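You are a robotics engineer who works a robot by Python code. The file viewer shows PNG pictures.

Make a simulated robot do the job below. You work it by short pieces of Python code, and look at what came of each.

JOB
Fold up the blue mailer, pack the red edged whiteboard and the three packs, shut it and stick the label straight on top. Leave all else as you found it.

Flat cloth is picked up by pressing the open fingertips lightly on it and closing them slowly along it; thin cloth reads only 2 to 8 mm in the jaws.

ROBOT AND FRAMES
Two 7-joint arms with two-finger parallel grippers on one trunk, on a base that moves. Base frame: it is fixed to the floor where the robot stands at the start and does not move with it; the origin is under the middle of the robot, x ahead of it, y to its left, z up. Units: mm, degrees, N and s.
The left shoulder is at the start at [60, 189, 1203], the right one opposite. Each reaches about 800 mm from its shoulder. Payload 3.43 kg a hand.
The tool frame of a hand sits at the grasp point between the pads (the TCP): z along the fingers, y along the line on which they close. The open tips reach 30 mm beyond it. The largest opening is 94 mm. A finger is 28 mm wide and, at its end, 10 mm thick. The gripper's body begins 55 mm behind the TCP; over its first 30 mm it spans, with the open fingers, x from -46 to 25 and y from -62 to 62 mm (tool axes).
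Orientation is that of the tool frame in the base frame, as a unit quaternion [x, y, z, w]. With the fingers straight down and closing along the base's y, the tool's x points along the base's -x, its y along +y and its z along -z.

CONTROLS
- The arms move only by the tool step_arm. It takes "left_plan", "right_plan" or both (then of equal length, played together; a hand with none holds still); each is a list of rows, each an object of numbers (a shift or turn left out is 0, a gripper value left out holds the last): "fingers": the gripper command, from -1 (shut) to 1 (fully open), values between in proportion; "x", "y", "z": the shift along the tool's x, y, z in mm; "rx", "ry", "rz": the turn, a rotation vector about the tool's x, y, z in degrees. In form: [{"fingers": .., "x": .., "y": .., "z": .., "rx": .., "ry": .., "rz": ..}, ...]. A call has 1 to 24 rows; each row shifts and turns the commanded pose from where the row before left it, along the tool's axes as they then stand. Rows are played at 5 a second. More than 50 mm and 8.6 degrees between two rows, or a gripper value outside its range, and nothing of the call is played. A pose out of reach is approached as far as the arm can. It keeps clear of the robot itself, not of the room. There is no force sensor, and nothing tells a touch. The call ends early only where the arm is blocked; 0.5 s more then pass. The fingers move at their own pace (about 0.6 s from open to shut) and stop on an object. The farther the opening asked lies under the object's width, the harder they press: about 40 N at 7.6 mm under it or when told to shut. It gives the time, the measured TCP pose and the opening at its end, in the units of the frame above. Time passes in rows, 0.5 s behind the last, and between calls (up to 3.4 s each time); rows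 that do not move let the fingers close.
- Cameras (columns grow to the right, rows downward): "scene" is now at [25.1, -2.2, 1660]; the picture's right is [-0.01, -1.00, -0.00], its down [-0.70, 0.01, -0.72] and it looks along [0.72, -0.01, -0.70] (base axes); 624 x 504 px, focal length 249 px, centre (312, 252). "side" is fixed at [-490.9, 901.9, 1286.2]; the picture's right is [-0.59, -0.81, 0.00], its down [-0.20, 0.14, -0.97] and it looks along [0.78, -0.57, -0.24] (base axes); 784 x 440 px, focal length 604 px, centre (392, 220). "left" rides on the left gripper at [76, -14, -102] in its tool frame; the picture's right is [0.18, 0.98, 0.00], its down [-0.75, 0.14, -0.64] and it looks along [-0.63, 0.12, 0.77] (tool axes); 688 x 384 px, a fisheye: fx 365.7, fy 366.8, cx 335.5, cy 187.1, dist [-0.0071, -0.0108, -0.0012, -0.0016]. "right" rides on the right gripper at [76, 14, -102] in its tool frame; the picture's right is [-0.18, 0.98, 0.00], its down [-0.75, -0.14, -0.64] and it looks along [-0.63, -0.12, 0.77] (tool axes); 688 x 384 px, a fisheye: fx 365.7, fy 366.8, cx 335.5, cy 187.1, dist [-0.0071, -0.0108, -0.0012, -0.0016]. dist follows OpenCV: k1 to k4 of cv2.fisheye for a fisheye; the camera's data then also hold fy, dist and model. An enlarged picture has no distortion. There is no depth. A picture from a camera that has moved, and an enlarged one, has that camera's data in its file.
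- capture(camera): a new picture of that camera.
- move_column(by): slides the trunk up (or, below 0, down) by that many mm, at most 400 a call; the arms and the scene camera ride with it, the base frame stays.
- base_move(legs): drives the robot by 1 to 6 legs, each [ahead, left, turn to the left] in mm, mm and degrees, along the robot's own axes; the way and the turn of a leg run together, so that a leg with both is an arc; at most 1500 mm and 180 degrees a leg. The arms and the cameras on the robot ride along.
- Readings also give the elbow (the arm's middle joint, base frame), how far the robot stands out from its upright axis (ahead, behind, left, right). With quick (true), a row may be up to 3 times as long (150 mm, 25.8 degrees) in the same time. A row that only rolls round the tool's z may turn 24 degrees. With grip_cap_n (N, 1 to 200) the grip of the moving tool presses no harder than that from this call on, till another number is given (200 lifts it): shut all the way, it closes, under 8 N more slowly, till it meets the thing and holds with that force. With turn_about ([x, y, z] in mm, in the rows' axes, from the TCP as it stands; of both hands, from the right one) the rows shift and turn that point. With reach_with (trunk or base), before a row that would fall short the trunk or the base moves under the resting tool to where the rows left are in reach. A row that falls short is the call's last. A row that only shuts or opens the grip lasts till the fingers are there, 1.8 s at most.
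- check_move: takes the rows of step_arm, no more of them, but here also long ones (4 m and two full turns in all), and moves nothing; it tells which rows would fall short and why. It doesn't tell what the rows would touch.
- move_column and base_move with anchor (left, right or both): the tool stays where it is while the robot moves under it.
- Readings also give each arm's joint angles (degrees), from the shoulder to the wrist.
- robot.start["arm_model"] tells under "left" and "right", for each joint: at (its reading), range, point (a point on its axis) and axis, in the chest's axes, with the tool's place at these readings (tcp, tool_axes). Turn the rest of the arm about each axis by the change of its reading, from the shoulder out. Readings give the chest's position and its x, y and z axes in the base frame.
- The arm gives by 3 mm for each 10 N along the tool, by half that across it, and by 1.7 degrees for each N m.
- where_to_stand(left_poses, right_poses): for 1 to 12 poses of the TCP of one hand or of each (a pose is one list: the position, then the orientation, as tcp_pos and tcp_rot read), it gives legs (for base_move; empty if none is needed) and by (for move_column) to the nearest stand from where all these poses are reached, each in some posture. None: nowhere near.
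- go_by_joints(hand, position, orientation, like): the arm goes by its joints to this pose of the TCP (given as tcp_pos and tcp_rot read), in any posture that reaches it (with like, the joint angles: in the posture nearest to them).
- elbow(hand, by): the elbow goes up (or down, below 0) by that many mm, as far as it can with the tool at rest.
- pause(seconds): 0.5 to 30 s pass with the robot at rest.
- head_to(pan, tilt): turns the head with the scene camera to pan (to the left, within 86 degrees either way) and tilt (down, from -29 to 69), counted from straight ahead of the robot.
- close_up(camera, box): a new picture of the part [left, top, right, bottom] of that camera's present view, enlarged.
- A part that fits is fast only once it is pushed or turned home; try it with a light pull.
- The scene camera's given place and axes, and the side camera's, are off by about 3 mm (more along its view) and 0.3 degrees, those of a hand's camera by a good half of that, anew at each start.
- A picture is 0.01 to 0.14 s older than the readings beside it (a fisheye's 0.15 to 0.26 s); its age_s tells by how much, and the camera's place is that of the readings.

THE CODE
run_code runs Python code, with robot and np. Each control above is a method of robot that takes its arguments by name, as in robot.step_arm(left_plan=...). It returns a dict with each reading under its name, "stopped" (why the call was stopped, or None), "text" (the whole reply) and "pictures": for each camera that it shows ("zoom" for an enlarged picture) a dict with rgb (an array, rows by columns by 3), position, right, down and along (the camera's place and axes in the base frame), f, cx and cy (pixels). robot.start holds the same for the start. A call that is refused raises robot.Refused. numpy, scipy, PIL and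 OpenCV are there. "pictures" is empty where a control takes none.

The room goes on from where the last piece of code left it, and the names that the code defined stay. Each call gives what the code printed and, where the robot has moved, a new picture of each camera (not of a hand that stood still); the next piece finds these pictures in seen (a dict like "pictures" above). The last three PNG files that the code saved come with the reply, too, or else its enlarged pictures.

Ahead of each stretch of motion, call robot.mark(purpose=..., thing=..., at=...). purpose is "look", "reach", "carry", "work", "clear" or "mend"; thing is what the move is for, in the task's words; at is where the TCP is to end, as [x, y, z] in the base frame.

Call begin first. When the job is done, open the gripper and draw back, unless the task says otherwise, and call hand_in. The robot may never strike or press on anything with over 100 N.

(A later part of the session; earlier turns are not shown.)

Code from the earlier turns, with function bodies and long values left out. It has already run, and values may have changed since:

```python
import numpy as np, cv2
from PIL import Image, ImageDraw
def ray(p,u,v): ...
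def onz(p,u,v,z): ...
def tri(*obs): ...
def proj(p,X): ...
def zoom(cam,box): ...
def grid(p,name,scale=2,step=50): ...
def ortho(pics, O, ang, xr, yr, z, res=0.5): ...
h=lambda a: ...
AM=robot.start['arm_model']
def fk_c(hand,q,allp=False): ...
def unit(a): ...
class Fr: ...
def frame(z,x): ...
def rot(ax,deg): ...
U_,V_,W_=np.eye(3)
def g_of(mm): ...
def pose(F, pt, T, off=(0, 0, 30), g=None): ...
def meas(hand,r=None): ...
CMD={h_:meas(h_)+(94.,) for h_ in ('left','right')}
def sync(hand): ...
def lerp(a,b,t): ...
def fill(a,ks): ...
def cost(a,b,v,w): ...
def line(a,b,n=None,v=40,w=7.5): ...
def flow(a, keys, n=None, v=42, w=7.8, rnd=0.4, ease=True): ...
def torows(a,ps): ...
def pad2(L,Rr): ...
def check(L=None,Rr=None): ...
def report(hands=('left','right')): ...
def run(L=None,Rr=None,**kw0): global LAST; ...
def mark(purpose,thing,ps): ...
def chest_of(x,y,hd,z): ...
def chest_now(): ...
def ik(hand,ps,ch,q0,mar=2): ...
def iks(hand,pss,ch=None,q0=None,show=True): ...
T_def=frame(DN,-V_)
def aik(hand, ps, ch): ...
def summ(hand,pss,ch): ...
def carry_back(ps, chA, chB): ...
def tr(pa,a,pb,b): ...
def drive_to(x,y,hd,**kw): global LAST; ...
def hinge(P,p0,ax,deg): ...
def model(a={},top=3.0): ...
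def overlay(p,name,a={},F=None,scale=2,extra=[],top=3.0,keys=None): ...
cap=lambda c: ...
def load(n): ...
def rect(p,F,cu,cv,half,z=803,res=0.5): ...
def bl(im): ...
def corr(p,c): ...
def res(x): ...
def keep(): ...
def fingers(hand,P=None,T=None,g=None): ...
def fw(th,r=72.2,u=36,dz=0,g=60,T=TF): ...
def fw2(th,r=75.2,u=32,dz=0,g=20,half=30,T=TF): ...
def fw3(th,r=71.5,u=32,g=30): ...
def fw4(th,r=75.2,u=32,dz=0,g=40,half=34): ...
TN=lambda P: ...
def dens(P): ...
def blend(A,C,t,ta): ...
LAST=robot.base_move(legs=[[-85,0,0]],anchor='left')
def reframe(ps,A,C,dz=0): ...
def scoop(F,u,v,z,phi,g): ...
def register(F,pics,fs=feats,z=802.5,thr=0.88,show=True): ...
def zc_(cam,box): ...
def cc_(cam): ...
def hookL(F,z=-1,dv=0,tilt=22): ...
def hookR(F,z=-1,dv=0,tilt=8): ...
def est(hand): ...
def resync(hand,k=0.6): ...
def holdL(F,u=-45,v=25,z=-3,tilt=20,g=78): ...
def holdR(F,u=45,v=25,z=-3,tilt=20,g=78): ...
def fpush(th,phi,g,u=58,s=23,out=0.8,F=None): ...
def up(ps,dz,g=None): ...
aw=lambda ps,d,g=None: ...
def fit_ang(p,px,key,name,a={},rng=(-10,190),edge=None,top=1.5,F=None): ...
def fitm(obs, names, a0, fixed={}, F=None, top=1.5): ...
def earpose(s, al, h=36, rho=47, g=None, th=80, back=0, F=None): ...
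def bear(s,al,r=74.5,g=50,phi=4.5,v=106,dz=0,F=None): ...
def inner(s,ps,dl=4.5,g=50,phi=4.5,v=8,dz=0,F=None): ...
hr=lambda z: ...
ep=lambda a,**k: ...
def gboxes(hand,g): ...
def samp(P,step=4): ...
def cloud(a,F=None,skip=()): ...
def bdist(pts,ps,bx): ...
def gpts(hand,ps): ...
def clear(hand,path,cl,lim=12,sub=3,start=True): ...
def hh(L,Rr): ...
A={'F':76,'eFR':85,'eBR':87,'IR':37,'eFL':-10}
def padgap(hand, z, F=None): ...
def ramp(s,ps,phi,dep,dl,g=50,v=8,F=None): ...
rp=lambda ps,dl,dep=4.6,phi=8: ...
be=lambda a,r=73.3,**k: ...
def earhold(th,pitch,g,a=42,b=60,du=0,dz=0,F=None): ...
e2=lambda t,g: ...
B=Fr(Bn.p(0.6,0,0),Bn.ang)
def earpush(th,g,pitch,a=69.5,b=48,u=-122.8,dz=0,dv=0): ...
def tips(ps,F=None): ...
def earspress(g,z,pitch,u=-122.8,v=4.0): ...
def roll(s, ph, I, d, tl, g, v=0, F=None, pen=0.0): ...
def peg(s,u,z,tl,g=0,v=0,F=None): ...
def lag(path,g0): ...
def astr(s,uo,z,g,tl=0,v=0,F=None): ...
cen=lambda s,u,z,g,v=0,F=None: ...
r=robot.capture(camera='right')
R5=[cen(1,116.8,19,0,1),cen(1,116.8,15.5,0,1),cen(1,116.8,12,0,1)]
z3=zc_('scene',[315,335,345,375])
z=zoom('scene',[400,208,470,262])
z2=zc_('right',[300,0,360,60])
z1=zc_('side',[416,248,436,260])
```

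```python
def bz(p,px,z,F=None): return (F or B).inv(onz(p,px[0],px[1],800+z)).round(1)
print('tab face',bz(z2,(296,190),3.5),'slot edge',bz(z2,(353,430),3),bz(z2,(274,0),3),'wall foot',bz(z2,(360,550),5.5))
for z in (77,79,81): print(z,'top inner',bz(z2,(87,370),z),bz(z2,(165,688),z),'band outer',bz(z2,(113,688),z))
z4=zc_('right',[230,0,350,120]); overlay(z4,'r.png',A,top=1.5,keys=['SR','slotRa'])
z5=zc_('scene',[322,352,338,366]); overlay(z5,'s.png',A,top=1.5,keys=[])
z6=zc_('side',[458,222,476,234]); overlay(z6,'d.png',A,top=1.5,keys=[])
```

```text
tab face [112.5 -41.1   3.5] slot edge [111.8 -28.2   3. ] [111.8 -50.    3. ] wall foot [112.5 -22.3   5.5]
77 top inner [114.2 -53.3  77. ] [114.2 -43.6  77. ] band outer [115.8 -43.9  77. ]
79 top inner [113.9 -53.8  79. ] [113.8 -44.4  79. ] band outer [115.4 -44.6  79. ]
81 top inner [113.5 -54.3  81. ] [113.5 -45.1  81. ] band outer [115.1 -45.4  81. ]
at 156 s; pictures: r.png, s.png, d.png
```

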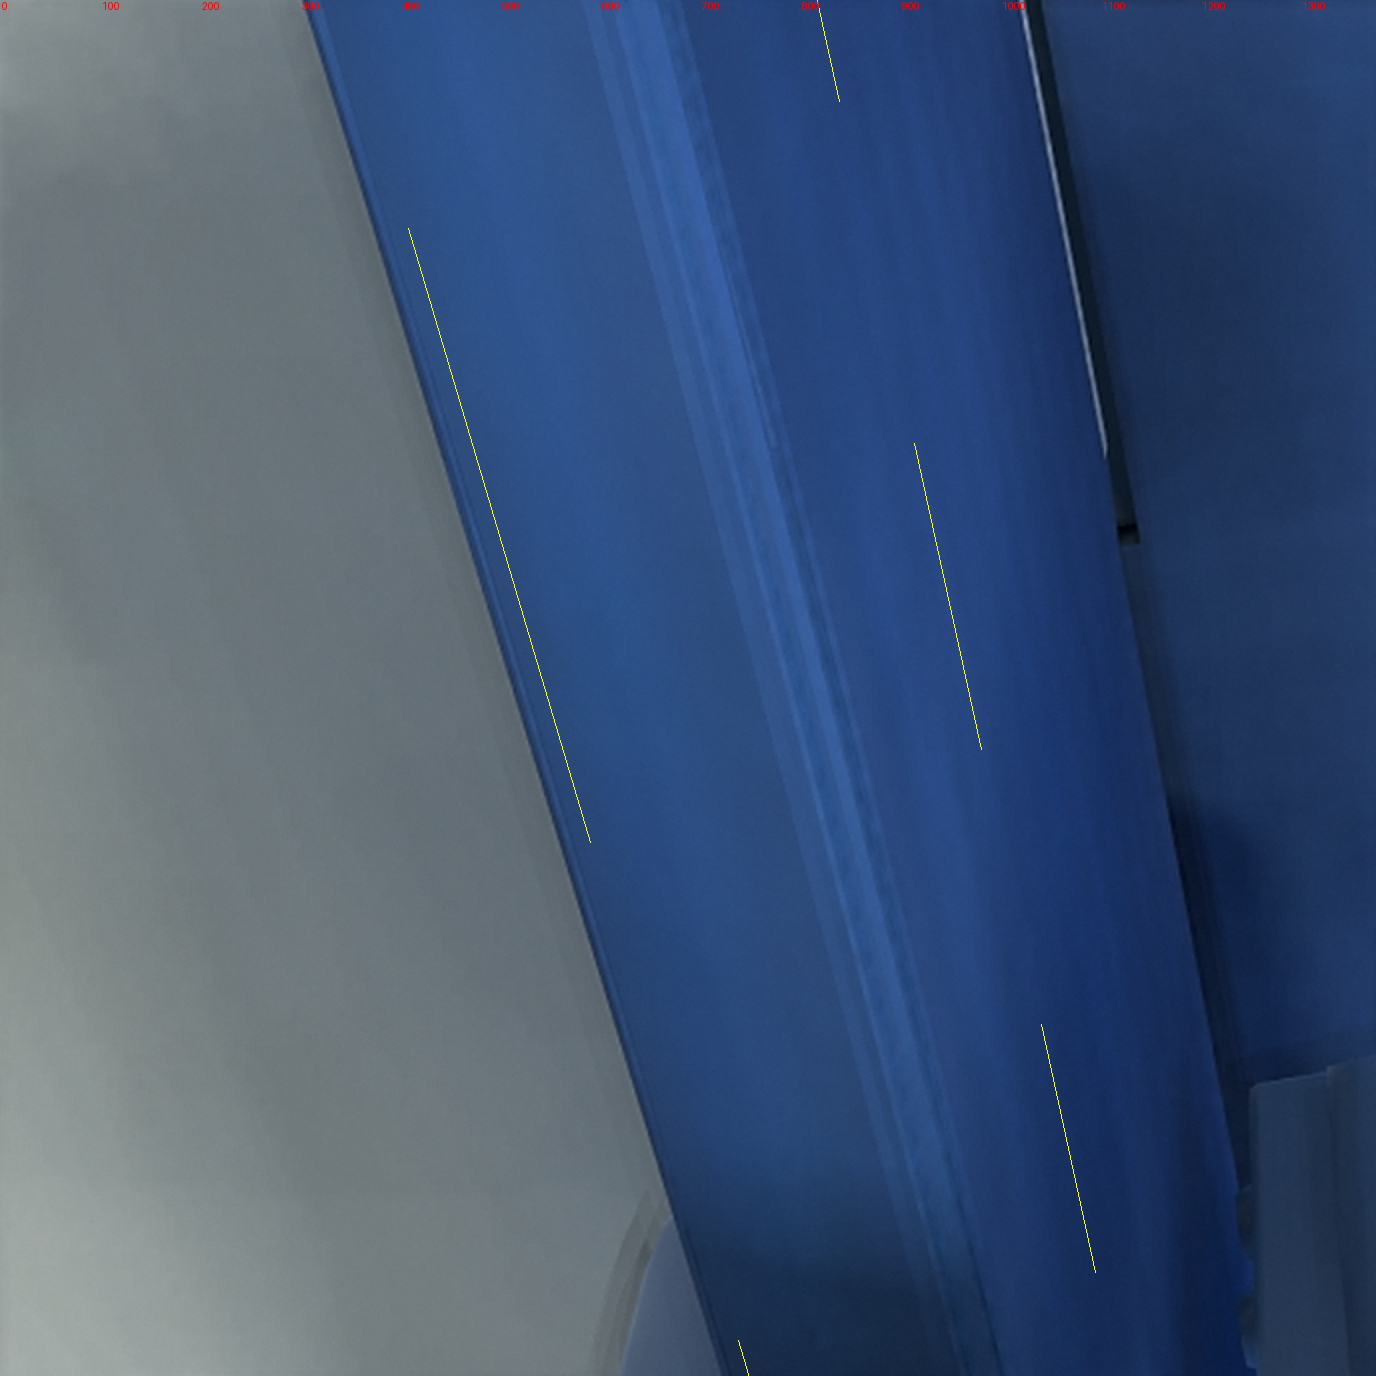

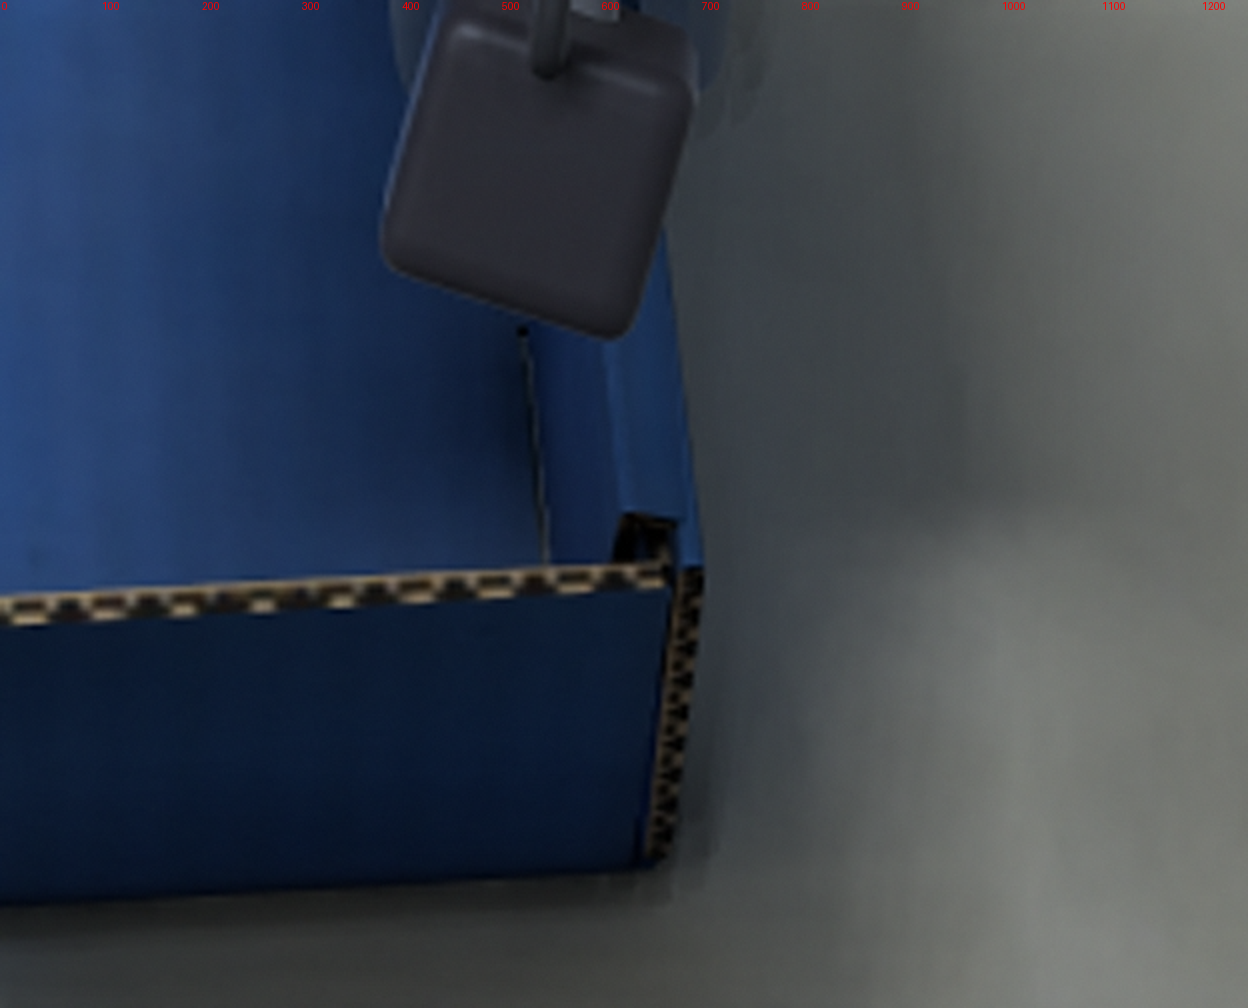

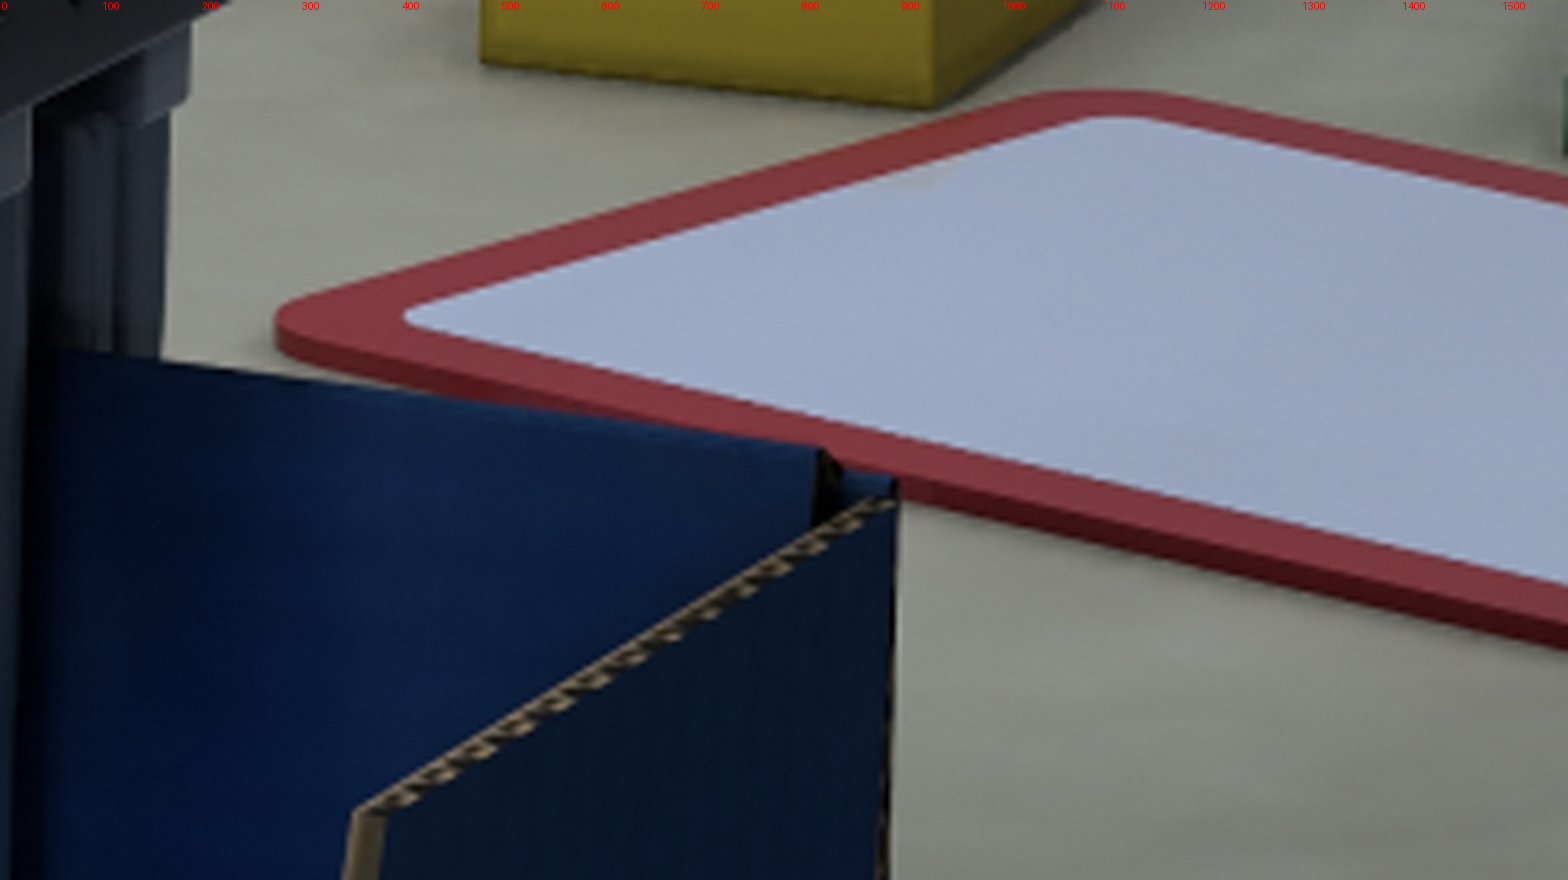

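```python
def rock(s,dl,zm=40,u=117,g=0,v=1,F=None): return pose(F or B,(s*u,v,zm),rot(V_,-s*dl)@T_def,off=(0,0,3),g=g)
R6=[rock(1,3,39.5),rock(1,7,40),rock(1,11,40),rock(1,14,40)]
print(check(None,R6)[:80]); hh([CMD['left']]*4,R6)
mark('work','blue mailer: press the right inner wall down so its tabs click',R6[-1])
run(None,R6,grip_cap_n=28)
print(LAST['text'][-100:])
z1=zc_('side',[412,222,472,262]); overlay(z1,'d.png',A,top=1.5,keys=[])
z3=zc_('scene',[315,335,345,375]); overlay(z3,'s.png',A,top=1.5,keys=[])
```

```text
CHECK: every row is in reach
every row is in reach
hand-hand min 97 at 3
left tip(box) [-123.24    3.97   68.51] err [ 0.12 -1.16 -0.4 ] rot err [-0.16  0.03  0.16] grip 34.2 q [-1.2, 27.3, 52.5, 79.7, -0.8, 18.7, -85.0]
right tip(box) [123.14   3.28  22.5 ] err [0.92 1.94 8.99] rot err [0.65 2.57 0.05] grip 20.6 q [-24.6, 66.2, 1.4, 96.6, -29.6, 22.1, 50.0]
t 157.2 chest [264.8, -234.1, 1211.4]
6, 0.3761, -0.0003], [-0.3761, 0.9266, -0.0001], [0.0002, 0.0002, 1.0]]
head pan, tilt: [-0.5, 44.0]
at 157 s; pictures: scene, right, side, d.png, s.png
```

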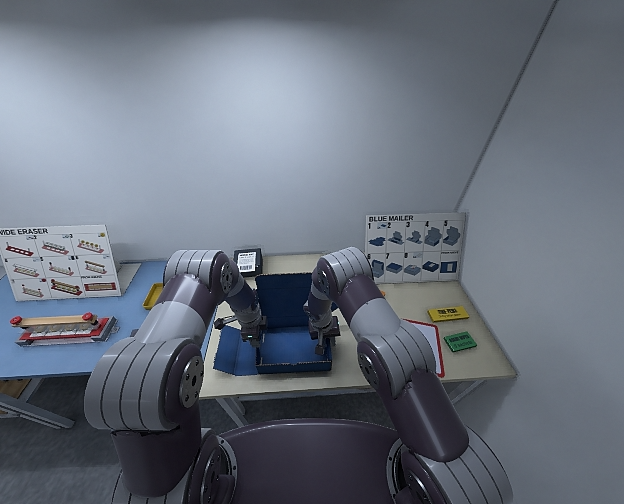

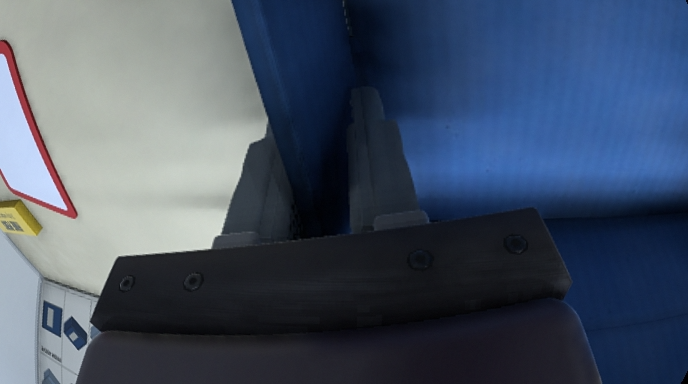

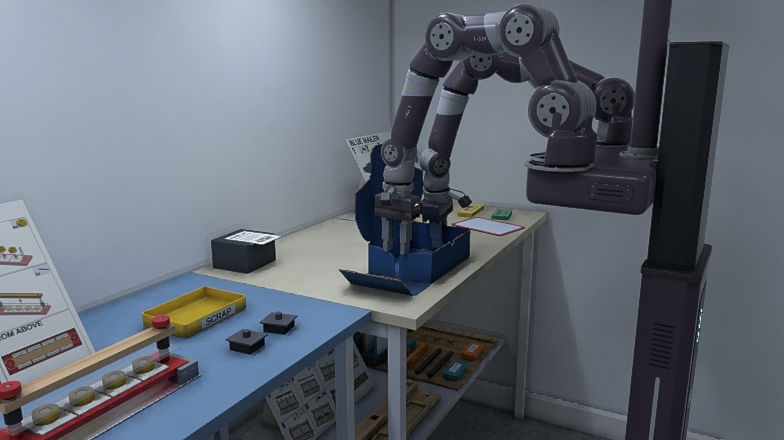

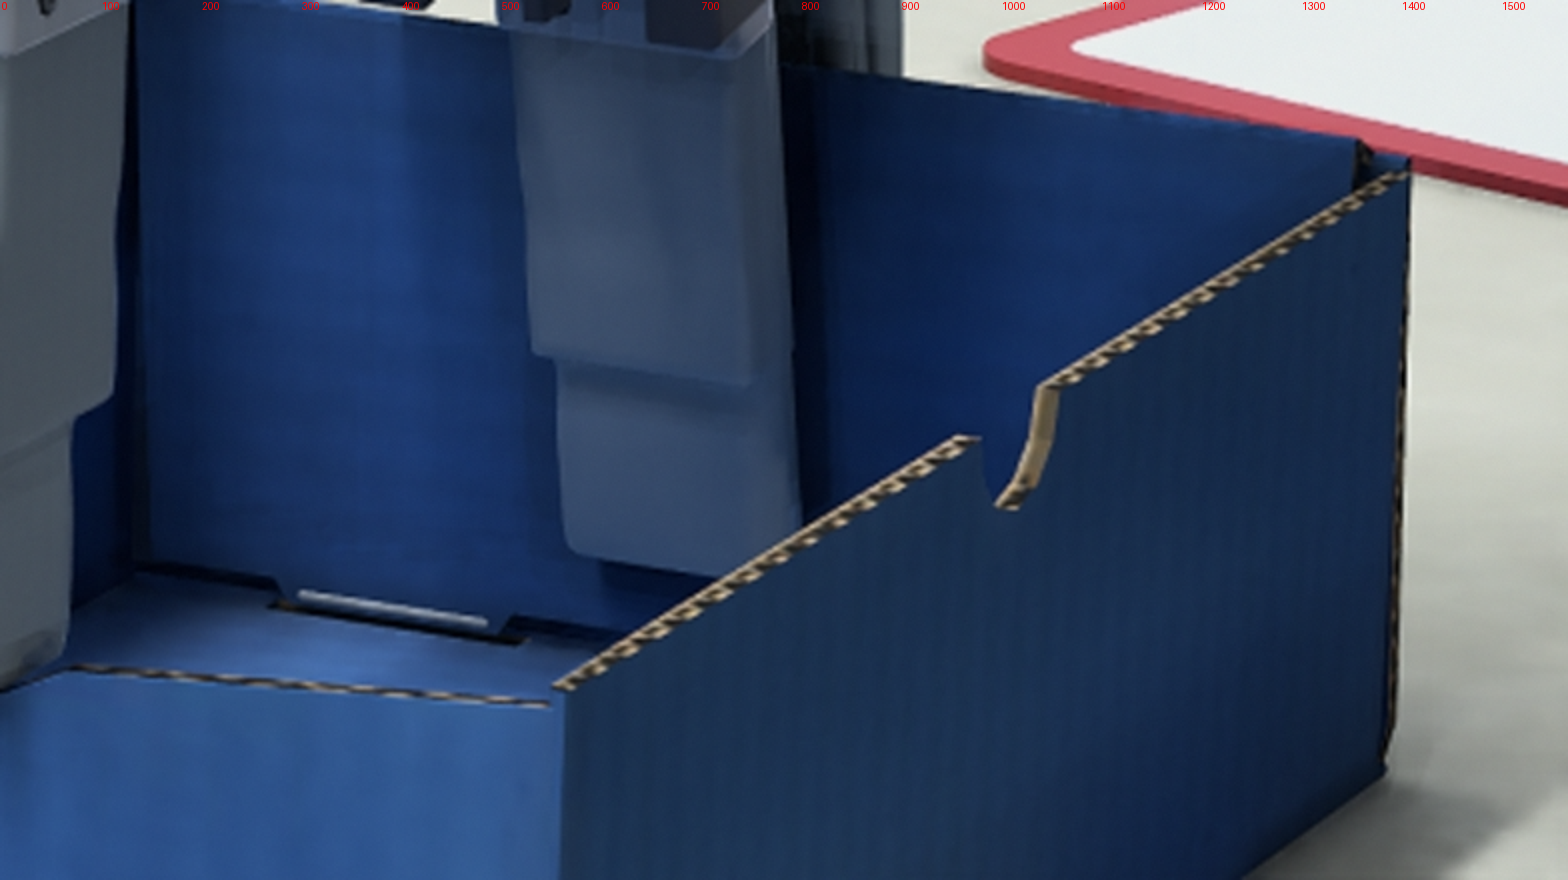

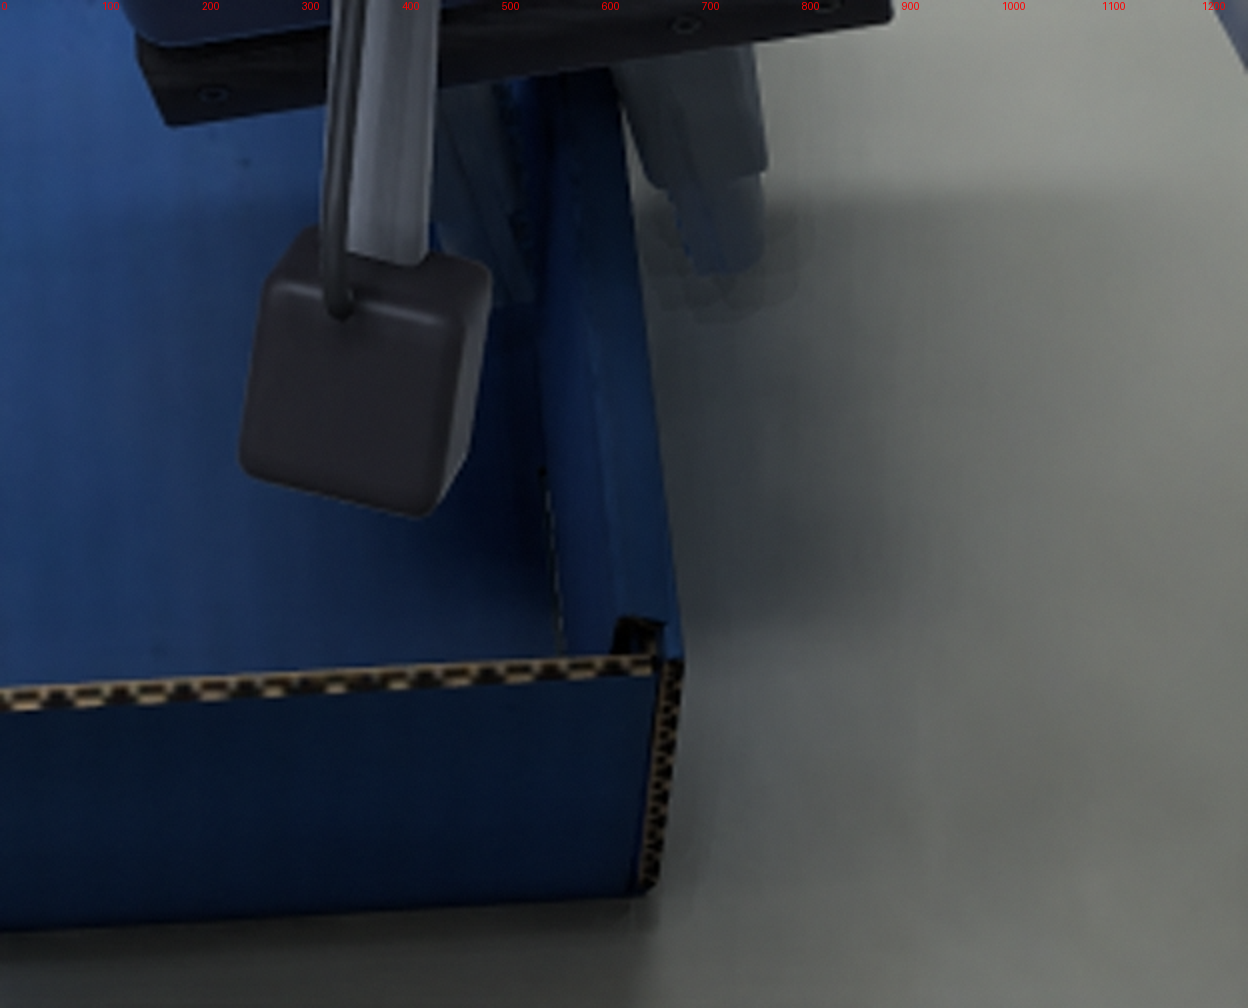

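```python
R7=[rock(1,14,40),rock(1,14,38.5),rock(1,14,37)]
mark('work','blue mailer: press the right inner wall down so its tabs click',R7[-1])
run(None,R7,grip_cap_n=10)
print(LAST['text'][-100:])
z1=zc_('side',[412,222,472,262]); overlay(z1,'d.png',A,top=1.5,keys=[])
z3=zc_('scene',[315,335,345,375]); overlay(z3,'s.png',A,top=1.5,keys=[])
```

```text
left tip(box) [-123.02    3.97   68.51] err [ 0.35 -1.15 -0.4 ] rot err [-0.16  0.03  0.16] grip 34.1 q [-1.2, 27.3, 52.5, 79.7, -0.8, 18.7, -85.0]
right tip(box) [124.52   3.21  18.35] err [1.59 1.96 7.69] rot err [0.46 1.19 0.08] grip 23.8 q [-25.2, 67.2, 1.5, 95.3, -31.1, 23.9, 51.9]
t 158.4 chest [264.8, -234.2, 1211.3]
266, 0.376, -0.0003], [-0.376, 0.9266, -0.0001], [0.0002, 0.0002, 1.0]]
head pan, tilt: [-0.5, 44.0]
at 158 s; pictures: scene, right, side, d.png, s.png
```

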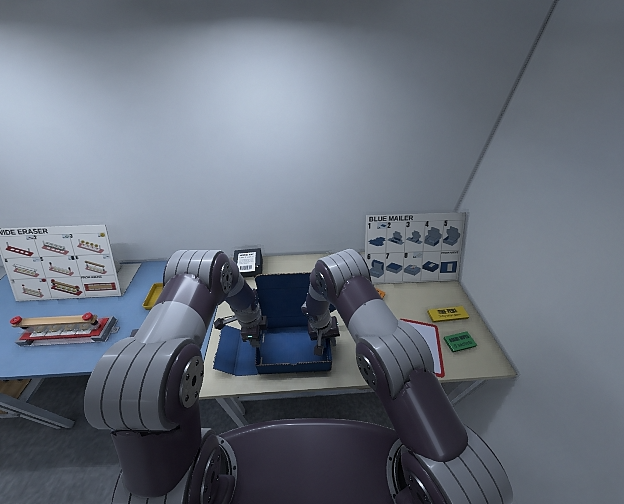

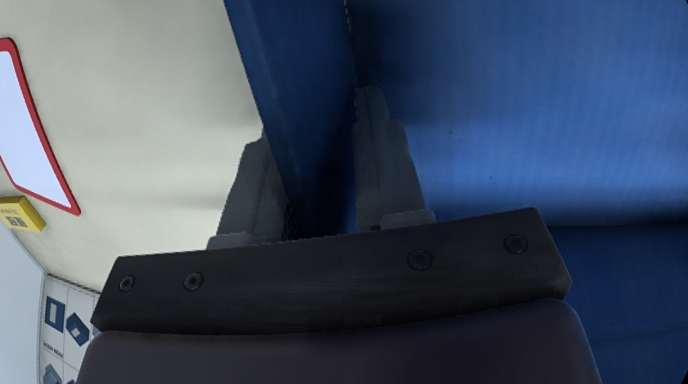

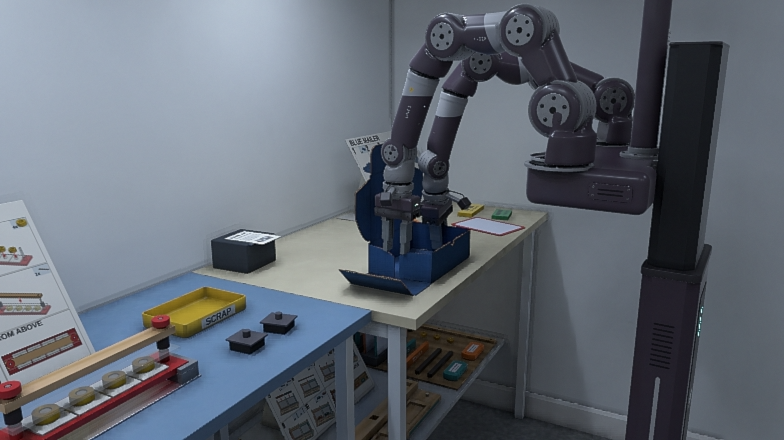

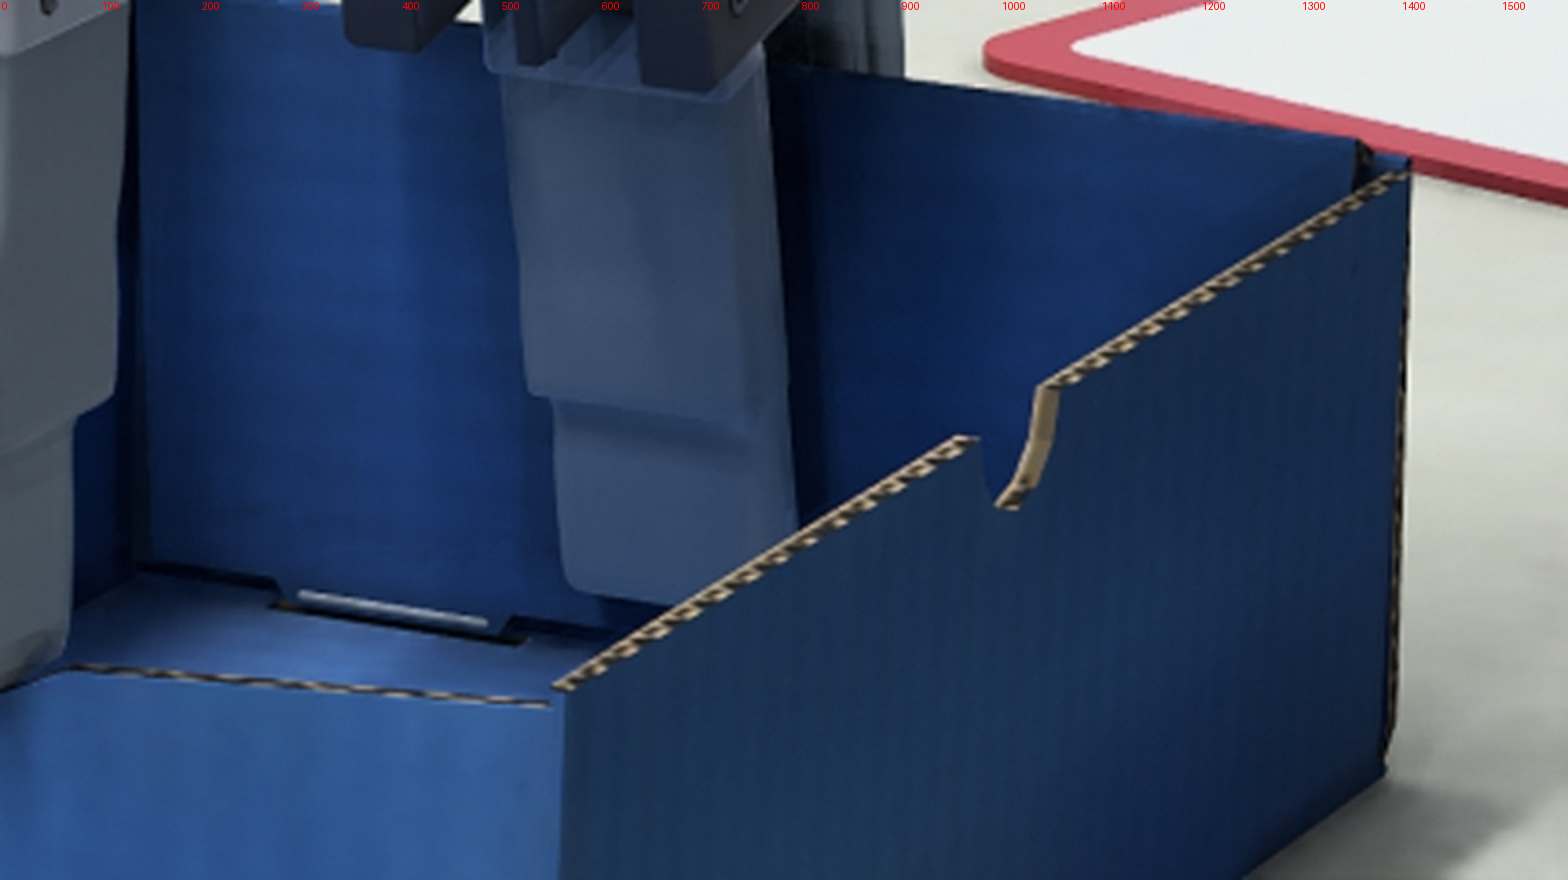

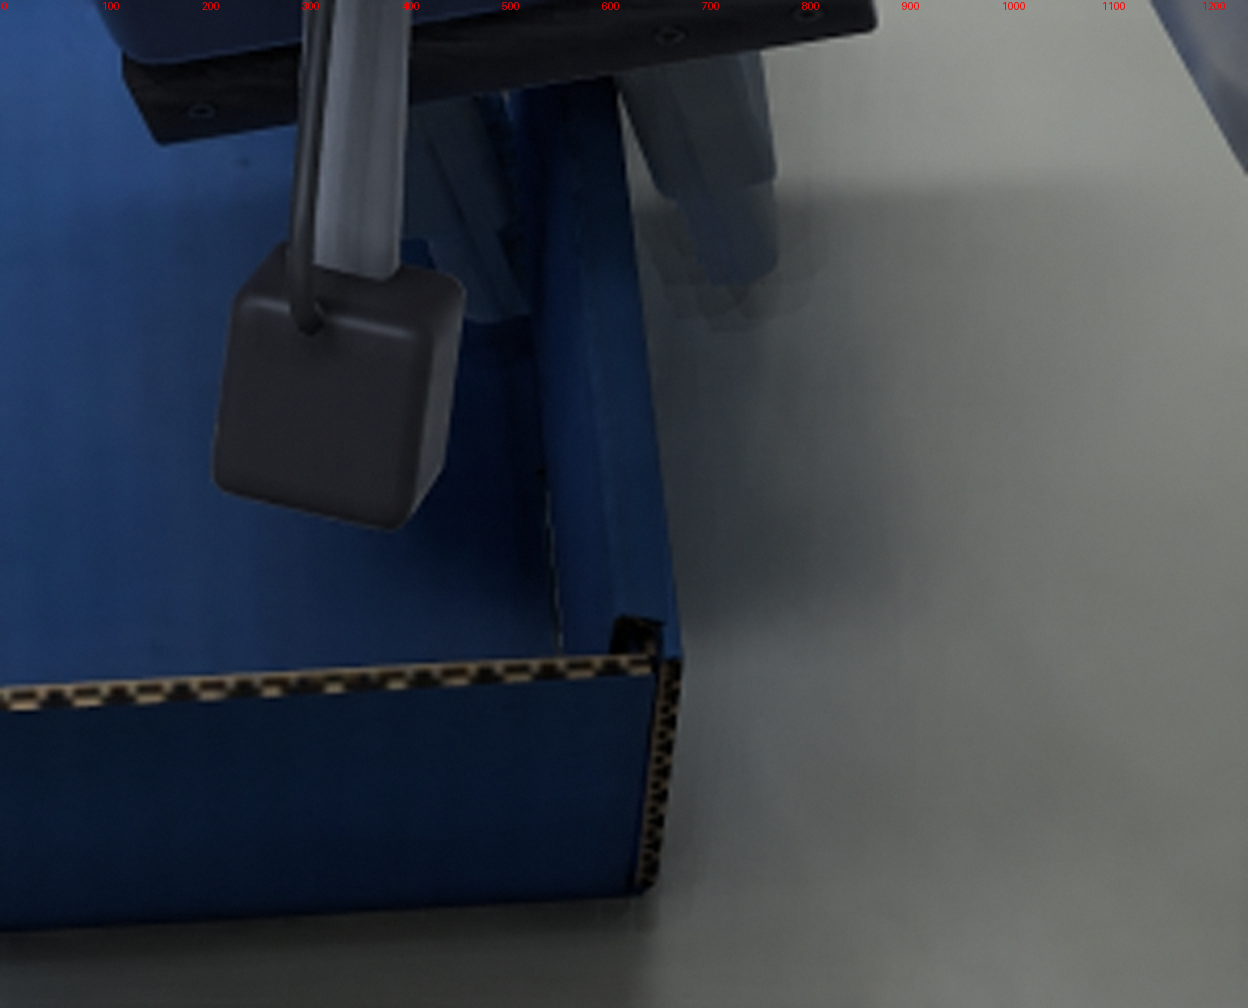

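```python
def leanp(s,uo,zt,be,g,dl=0,vt=6,F=None):
    # outer pad plane passes through u=uo at z=77.5; tip centre at height zt and v=vt
    F=F or B;T=rot(U_,be)@rot(V_,-s*dl)@T_def
    uc=uo-g/2/np.cos(np.radians(dl))+(77.5-zt)*np.tan(np.radians(dl))
    return pose(F,(s*uc,vt,zt),T,off=(0,0,30),g=g)
def palm(ps,F=None): return (F or B).inv(ps[0]+ps[1]@np.array([25,0,-55.])).round(1)
R8=[leanp(1,123.5,19,2,24,12.5,3),leanp(1,124,20.5,9,24,9.5,3),leanp(1,124.5,22.5,17,24,6,4),leanp(1,124.5,24.5,25,24,3,5),leanp(1,124.5,26,31,24,0.7,6),leanp(1,124.5,26.5,33,24,0,6)]
for p in R8: print(tips(p),palm(p))
print(check(None,R8)[:300]);summ('right',R8,chest_now())
print(B.inv(chest_now()[0]))
clear('right',R8,cloud(A,skip=('base','SR','IR','eFR','eBR')),lim=25)
cR=cc_('right');P,T=meas('right');overlay(cR,'r.png',A,keys=[],extra=[np.array([P+T@np.array(q,float) for q in [(25,-53,-55),(25,53,-55),(25,53,-75),(25,-53,-75)]])])
```

```text
[array([112.5,   3.1,  16.4]), array([135.9,   2.9,  21.6])] [105.8 -24.9 101.1]
[array([109.5,   3.3,  18.5]), array([133.2,   2.7,  22.5])] [107.3 -34.8  99.4]
[array([106.3,   4.4,  21.3]), array([130.1,   3.6,  23.7])] [109.3 -44.6  96. ]
[array([103.3,   5.3,  23.9]), array([127.2,   4.7,  25.1])] [110.8 -53.5  90.9]
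[array([101.1,   6.1,  25.9]), array([125.1,   5.9,  26.1])] [112.1 -59.2  86. ]
[array([100.5,   6. ,  26.5]), array([124.5,   6. ,  26.5])] [112.5 -61.3  84.2]
CHECK: every row is in reach
every row is in reach
  right (15, array([-25.,  35.,  92.,   9., -17.,  48.,  34.]), array([-25.,  62.,  12.,  90., -34.,  23.,  54.]))
  right (14, array([-25.,  26.,  92.,  25., -23.,  34.,  42.]), array([-25.,  60.,  12.,  99., -66.,  13.,  89.]))
  right (19, array([-26.,  21.,  92.,  40., -40.,  19.,  61.]), array([-26.,  77., -23., 124.,  47., -17., -24.]))
  right (17, array([-26.,  17.,  94.,  47., -90.,  12., 111.]), array([-26.,  61.,   9., 113.,  27., -29.,  -2.]))
  right (14, array([-26.,  18.,  92.,  54.,  46., -18., -24.]), array([-26.,  67.,   2., 121.,  20., -40.,   5.]))
  right (15, array([-27.,  18.,  91.,  57.,  38., -21., -16.]), array([-27.,  80., -23., 135.,  18., -44.,   7.]))
[  37.85 -433.    411.3 ]
right near: {('body', 'F'): (22.4, 5)}
at 158 s; pictures: scene, side, r.png
```

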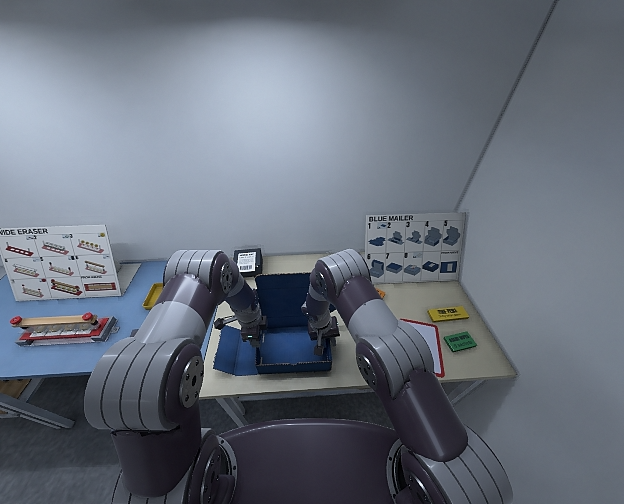

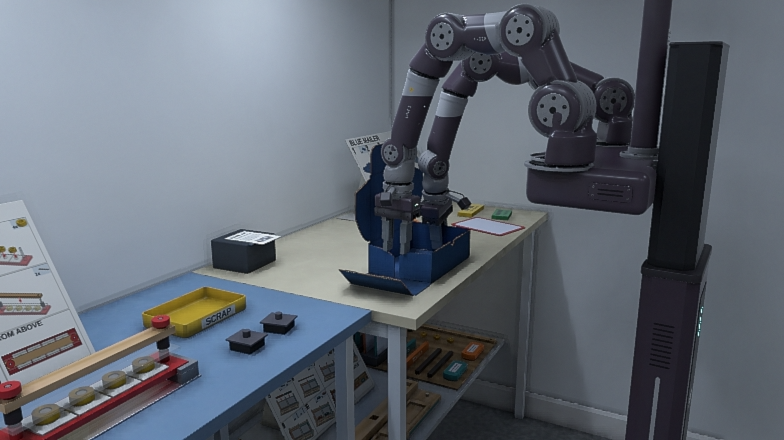

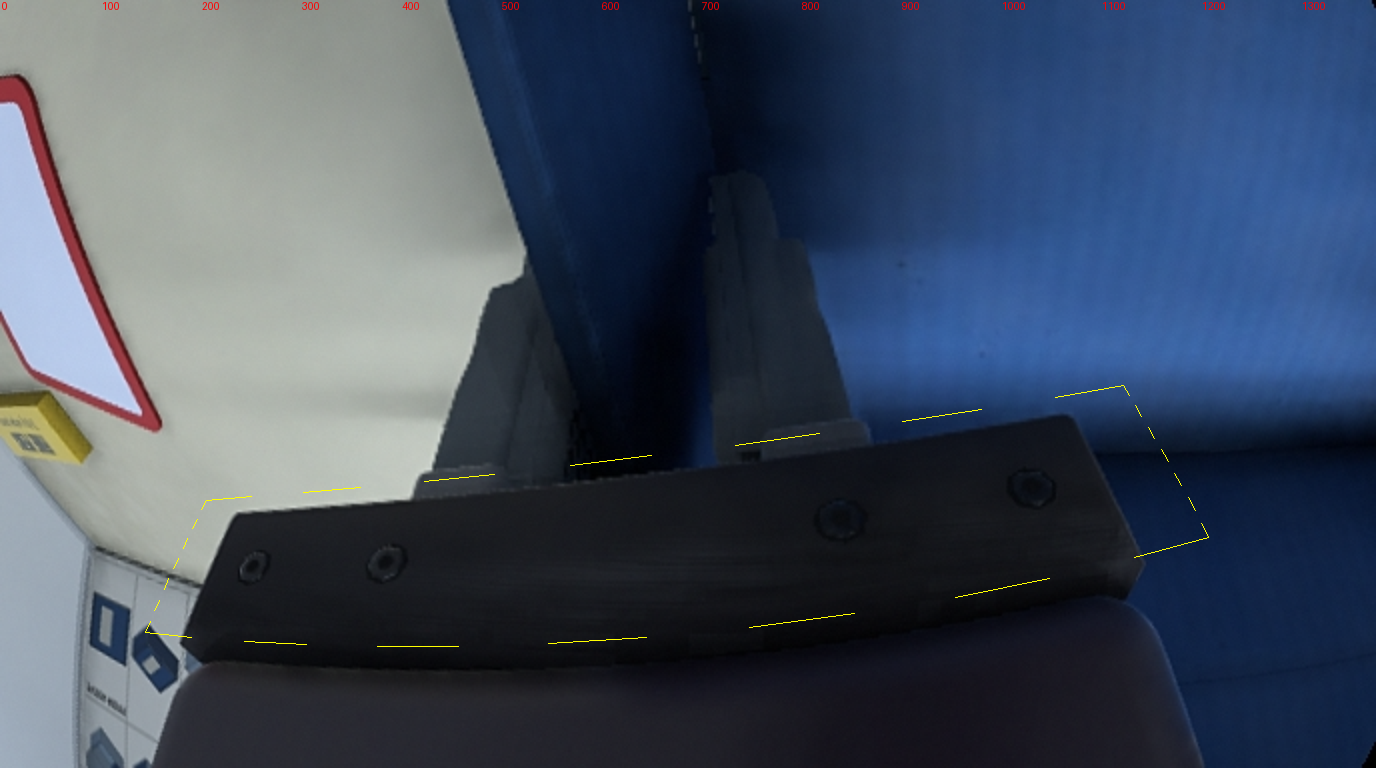

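```python
print(np.array(AM['right']['range']))
pD=cc_('side');q=proj(pD,B.p(-200,-82,3))[0];print(q)
z1=zc_('side',[q[0]-12,q[1]-9,q[0]+12,q[1]+5]); overlay(z1,'d.png',A,top=1.5,keys=['SL','IL'])
pS=cc_('scene');q=proj(pS,B.p(-200,-82,3))[0];print(q)
z3=zc_('scene',[q[0]-8,q[1]-8,q[0]+8,q[1]+5]); overlay(z3,'s.png',A,top=1.5,keys=['SL','IL'])
```

```text
[[-129.  129.]
 [ -18.  155.]
 [ -26.   95.]
 [   2.  147.]
 [-164.  164.]
 [-115.   55.]
 [-172.  172.]]
[414.69 294.99]
[233.65 375.52]
at 158 s; pictures: d.png, s.png
```

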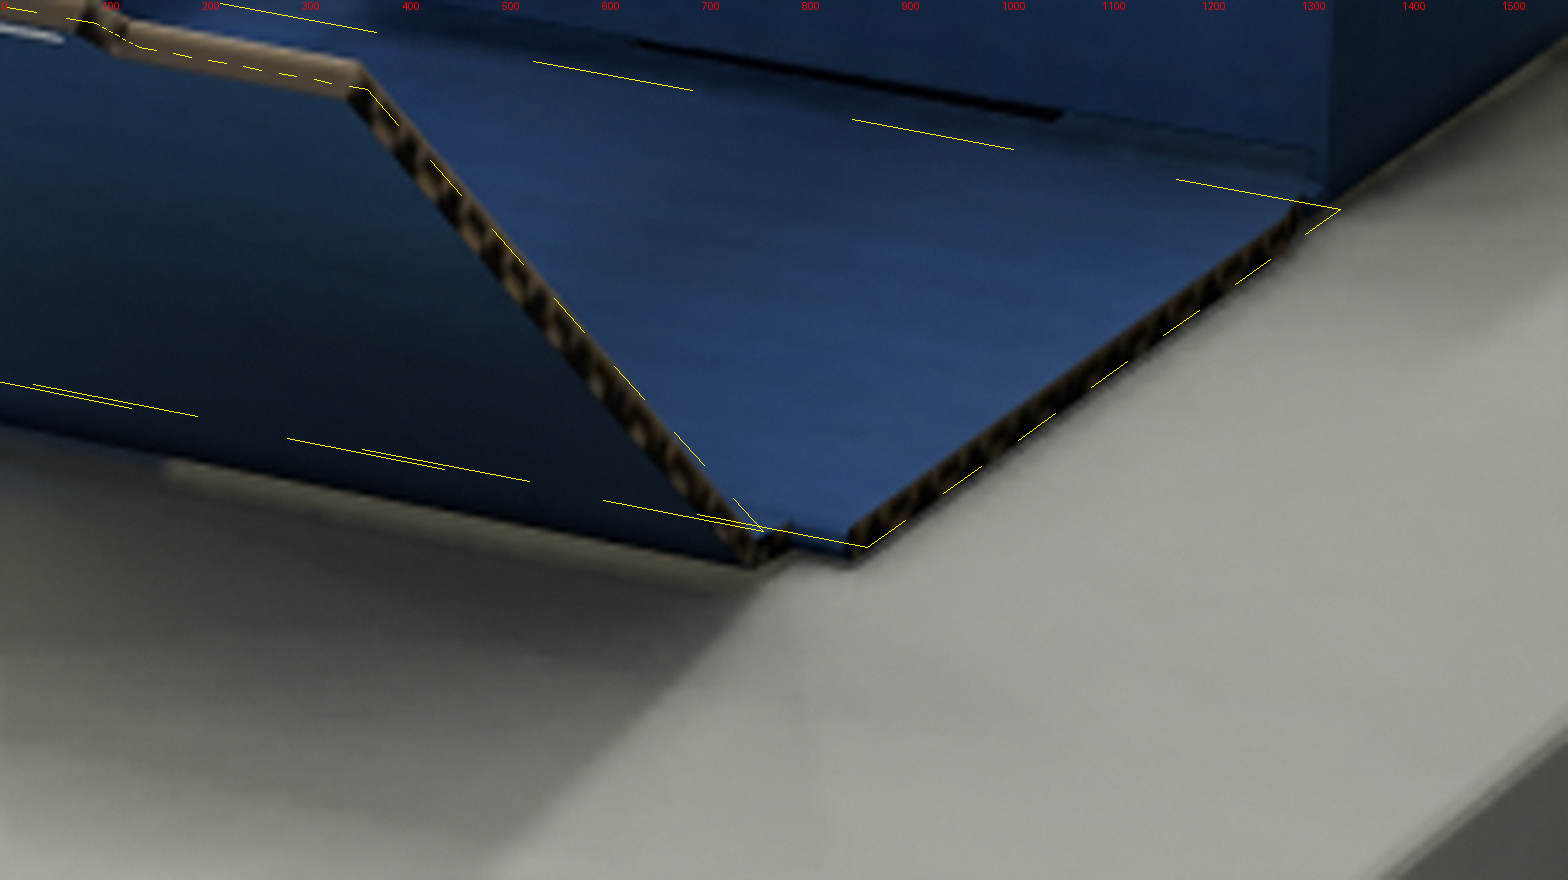

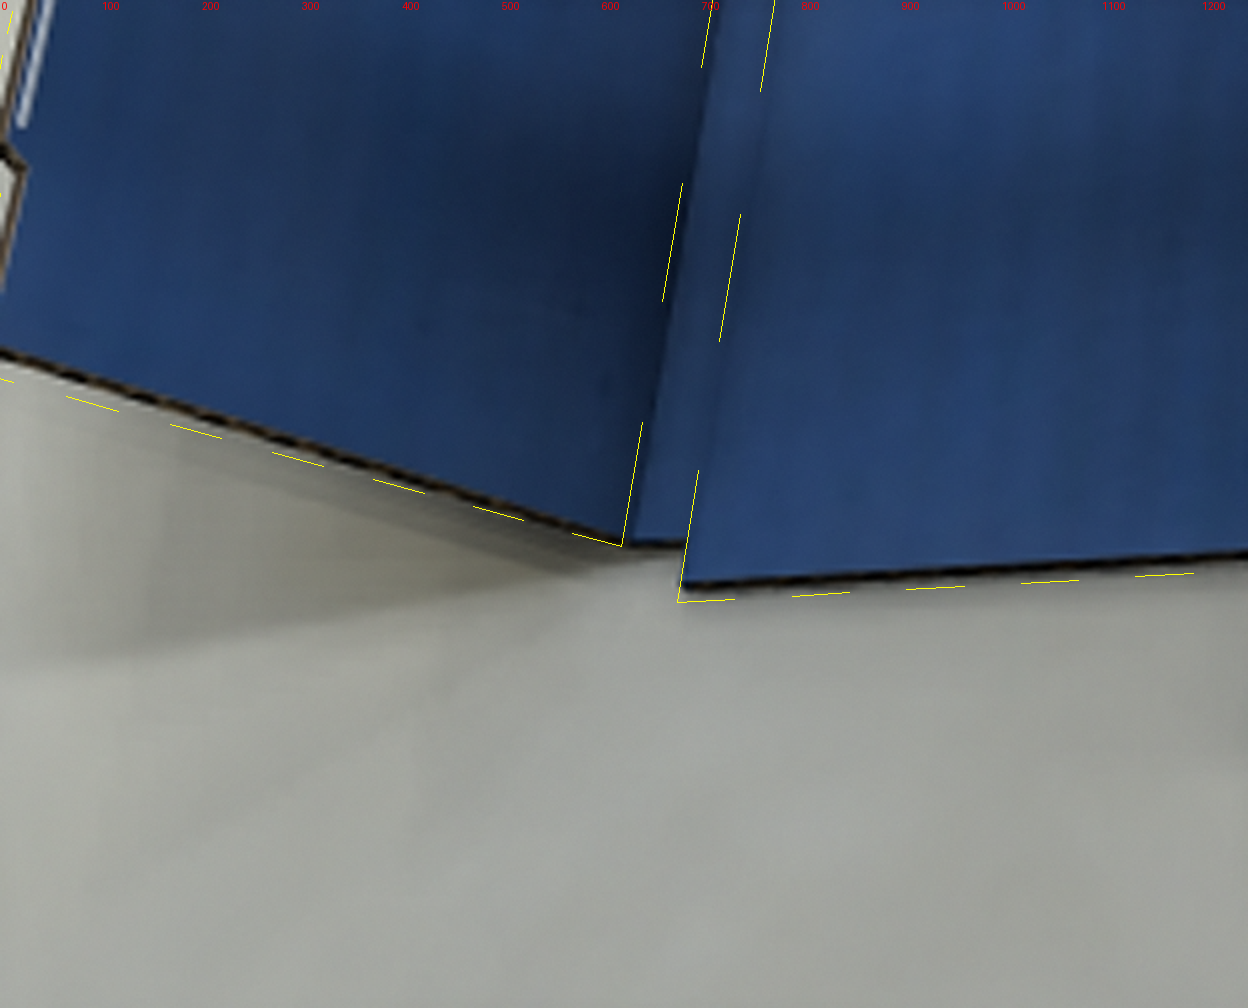

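```python
def boxpolys(hand,key):
    P,T=meas(hand);bx=gboxes(hand,20)[key];(x0,x1),(y0,y1),(z0,z1)=bx
    f=lambda L:np.array([P+T@np.array(q,float) for q in L])
    return [f([(x0,y0,z1),(x1,y0,z1),(x1,y1,z1),(x0,y1,z1)]),f([(x0,y0,z0),(x1,y0,z0),(x1,y1,z0),(x0,y1,z0)]),f([(x0,y0,z0),(x0,y0,z1),(x0,y1,z1),(x0,y1,z0)])]
z1=zc_('side',[405,195,455,228]); overlay(z1,'d.png',A,top=1.5,keys=[],extra=boxpolys('right','motor')+boxpolys('right','body')[:1])
z3=zc_('scene',[238,315,275,345]); overlay(z3,'s.png',A,top=1.5,keys=[],extra=boxpolys('left','motor')+boxpolys('left','body')[:1])
cL=cc_('left');Image.fromarray(cL['rgb']).save('l.png')
```

```text
at 158 s; pictures: d.png, s.png, l.png
```

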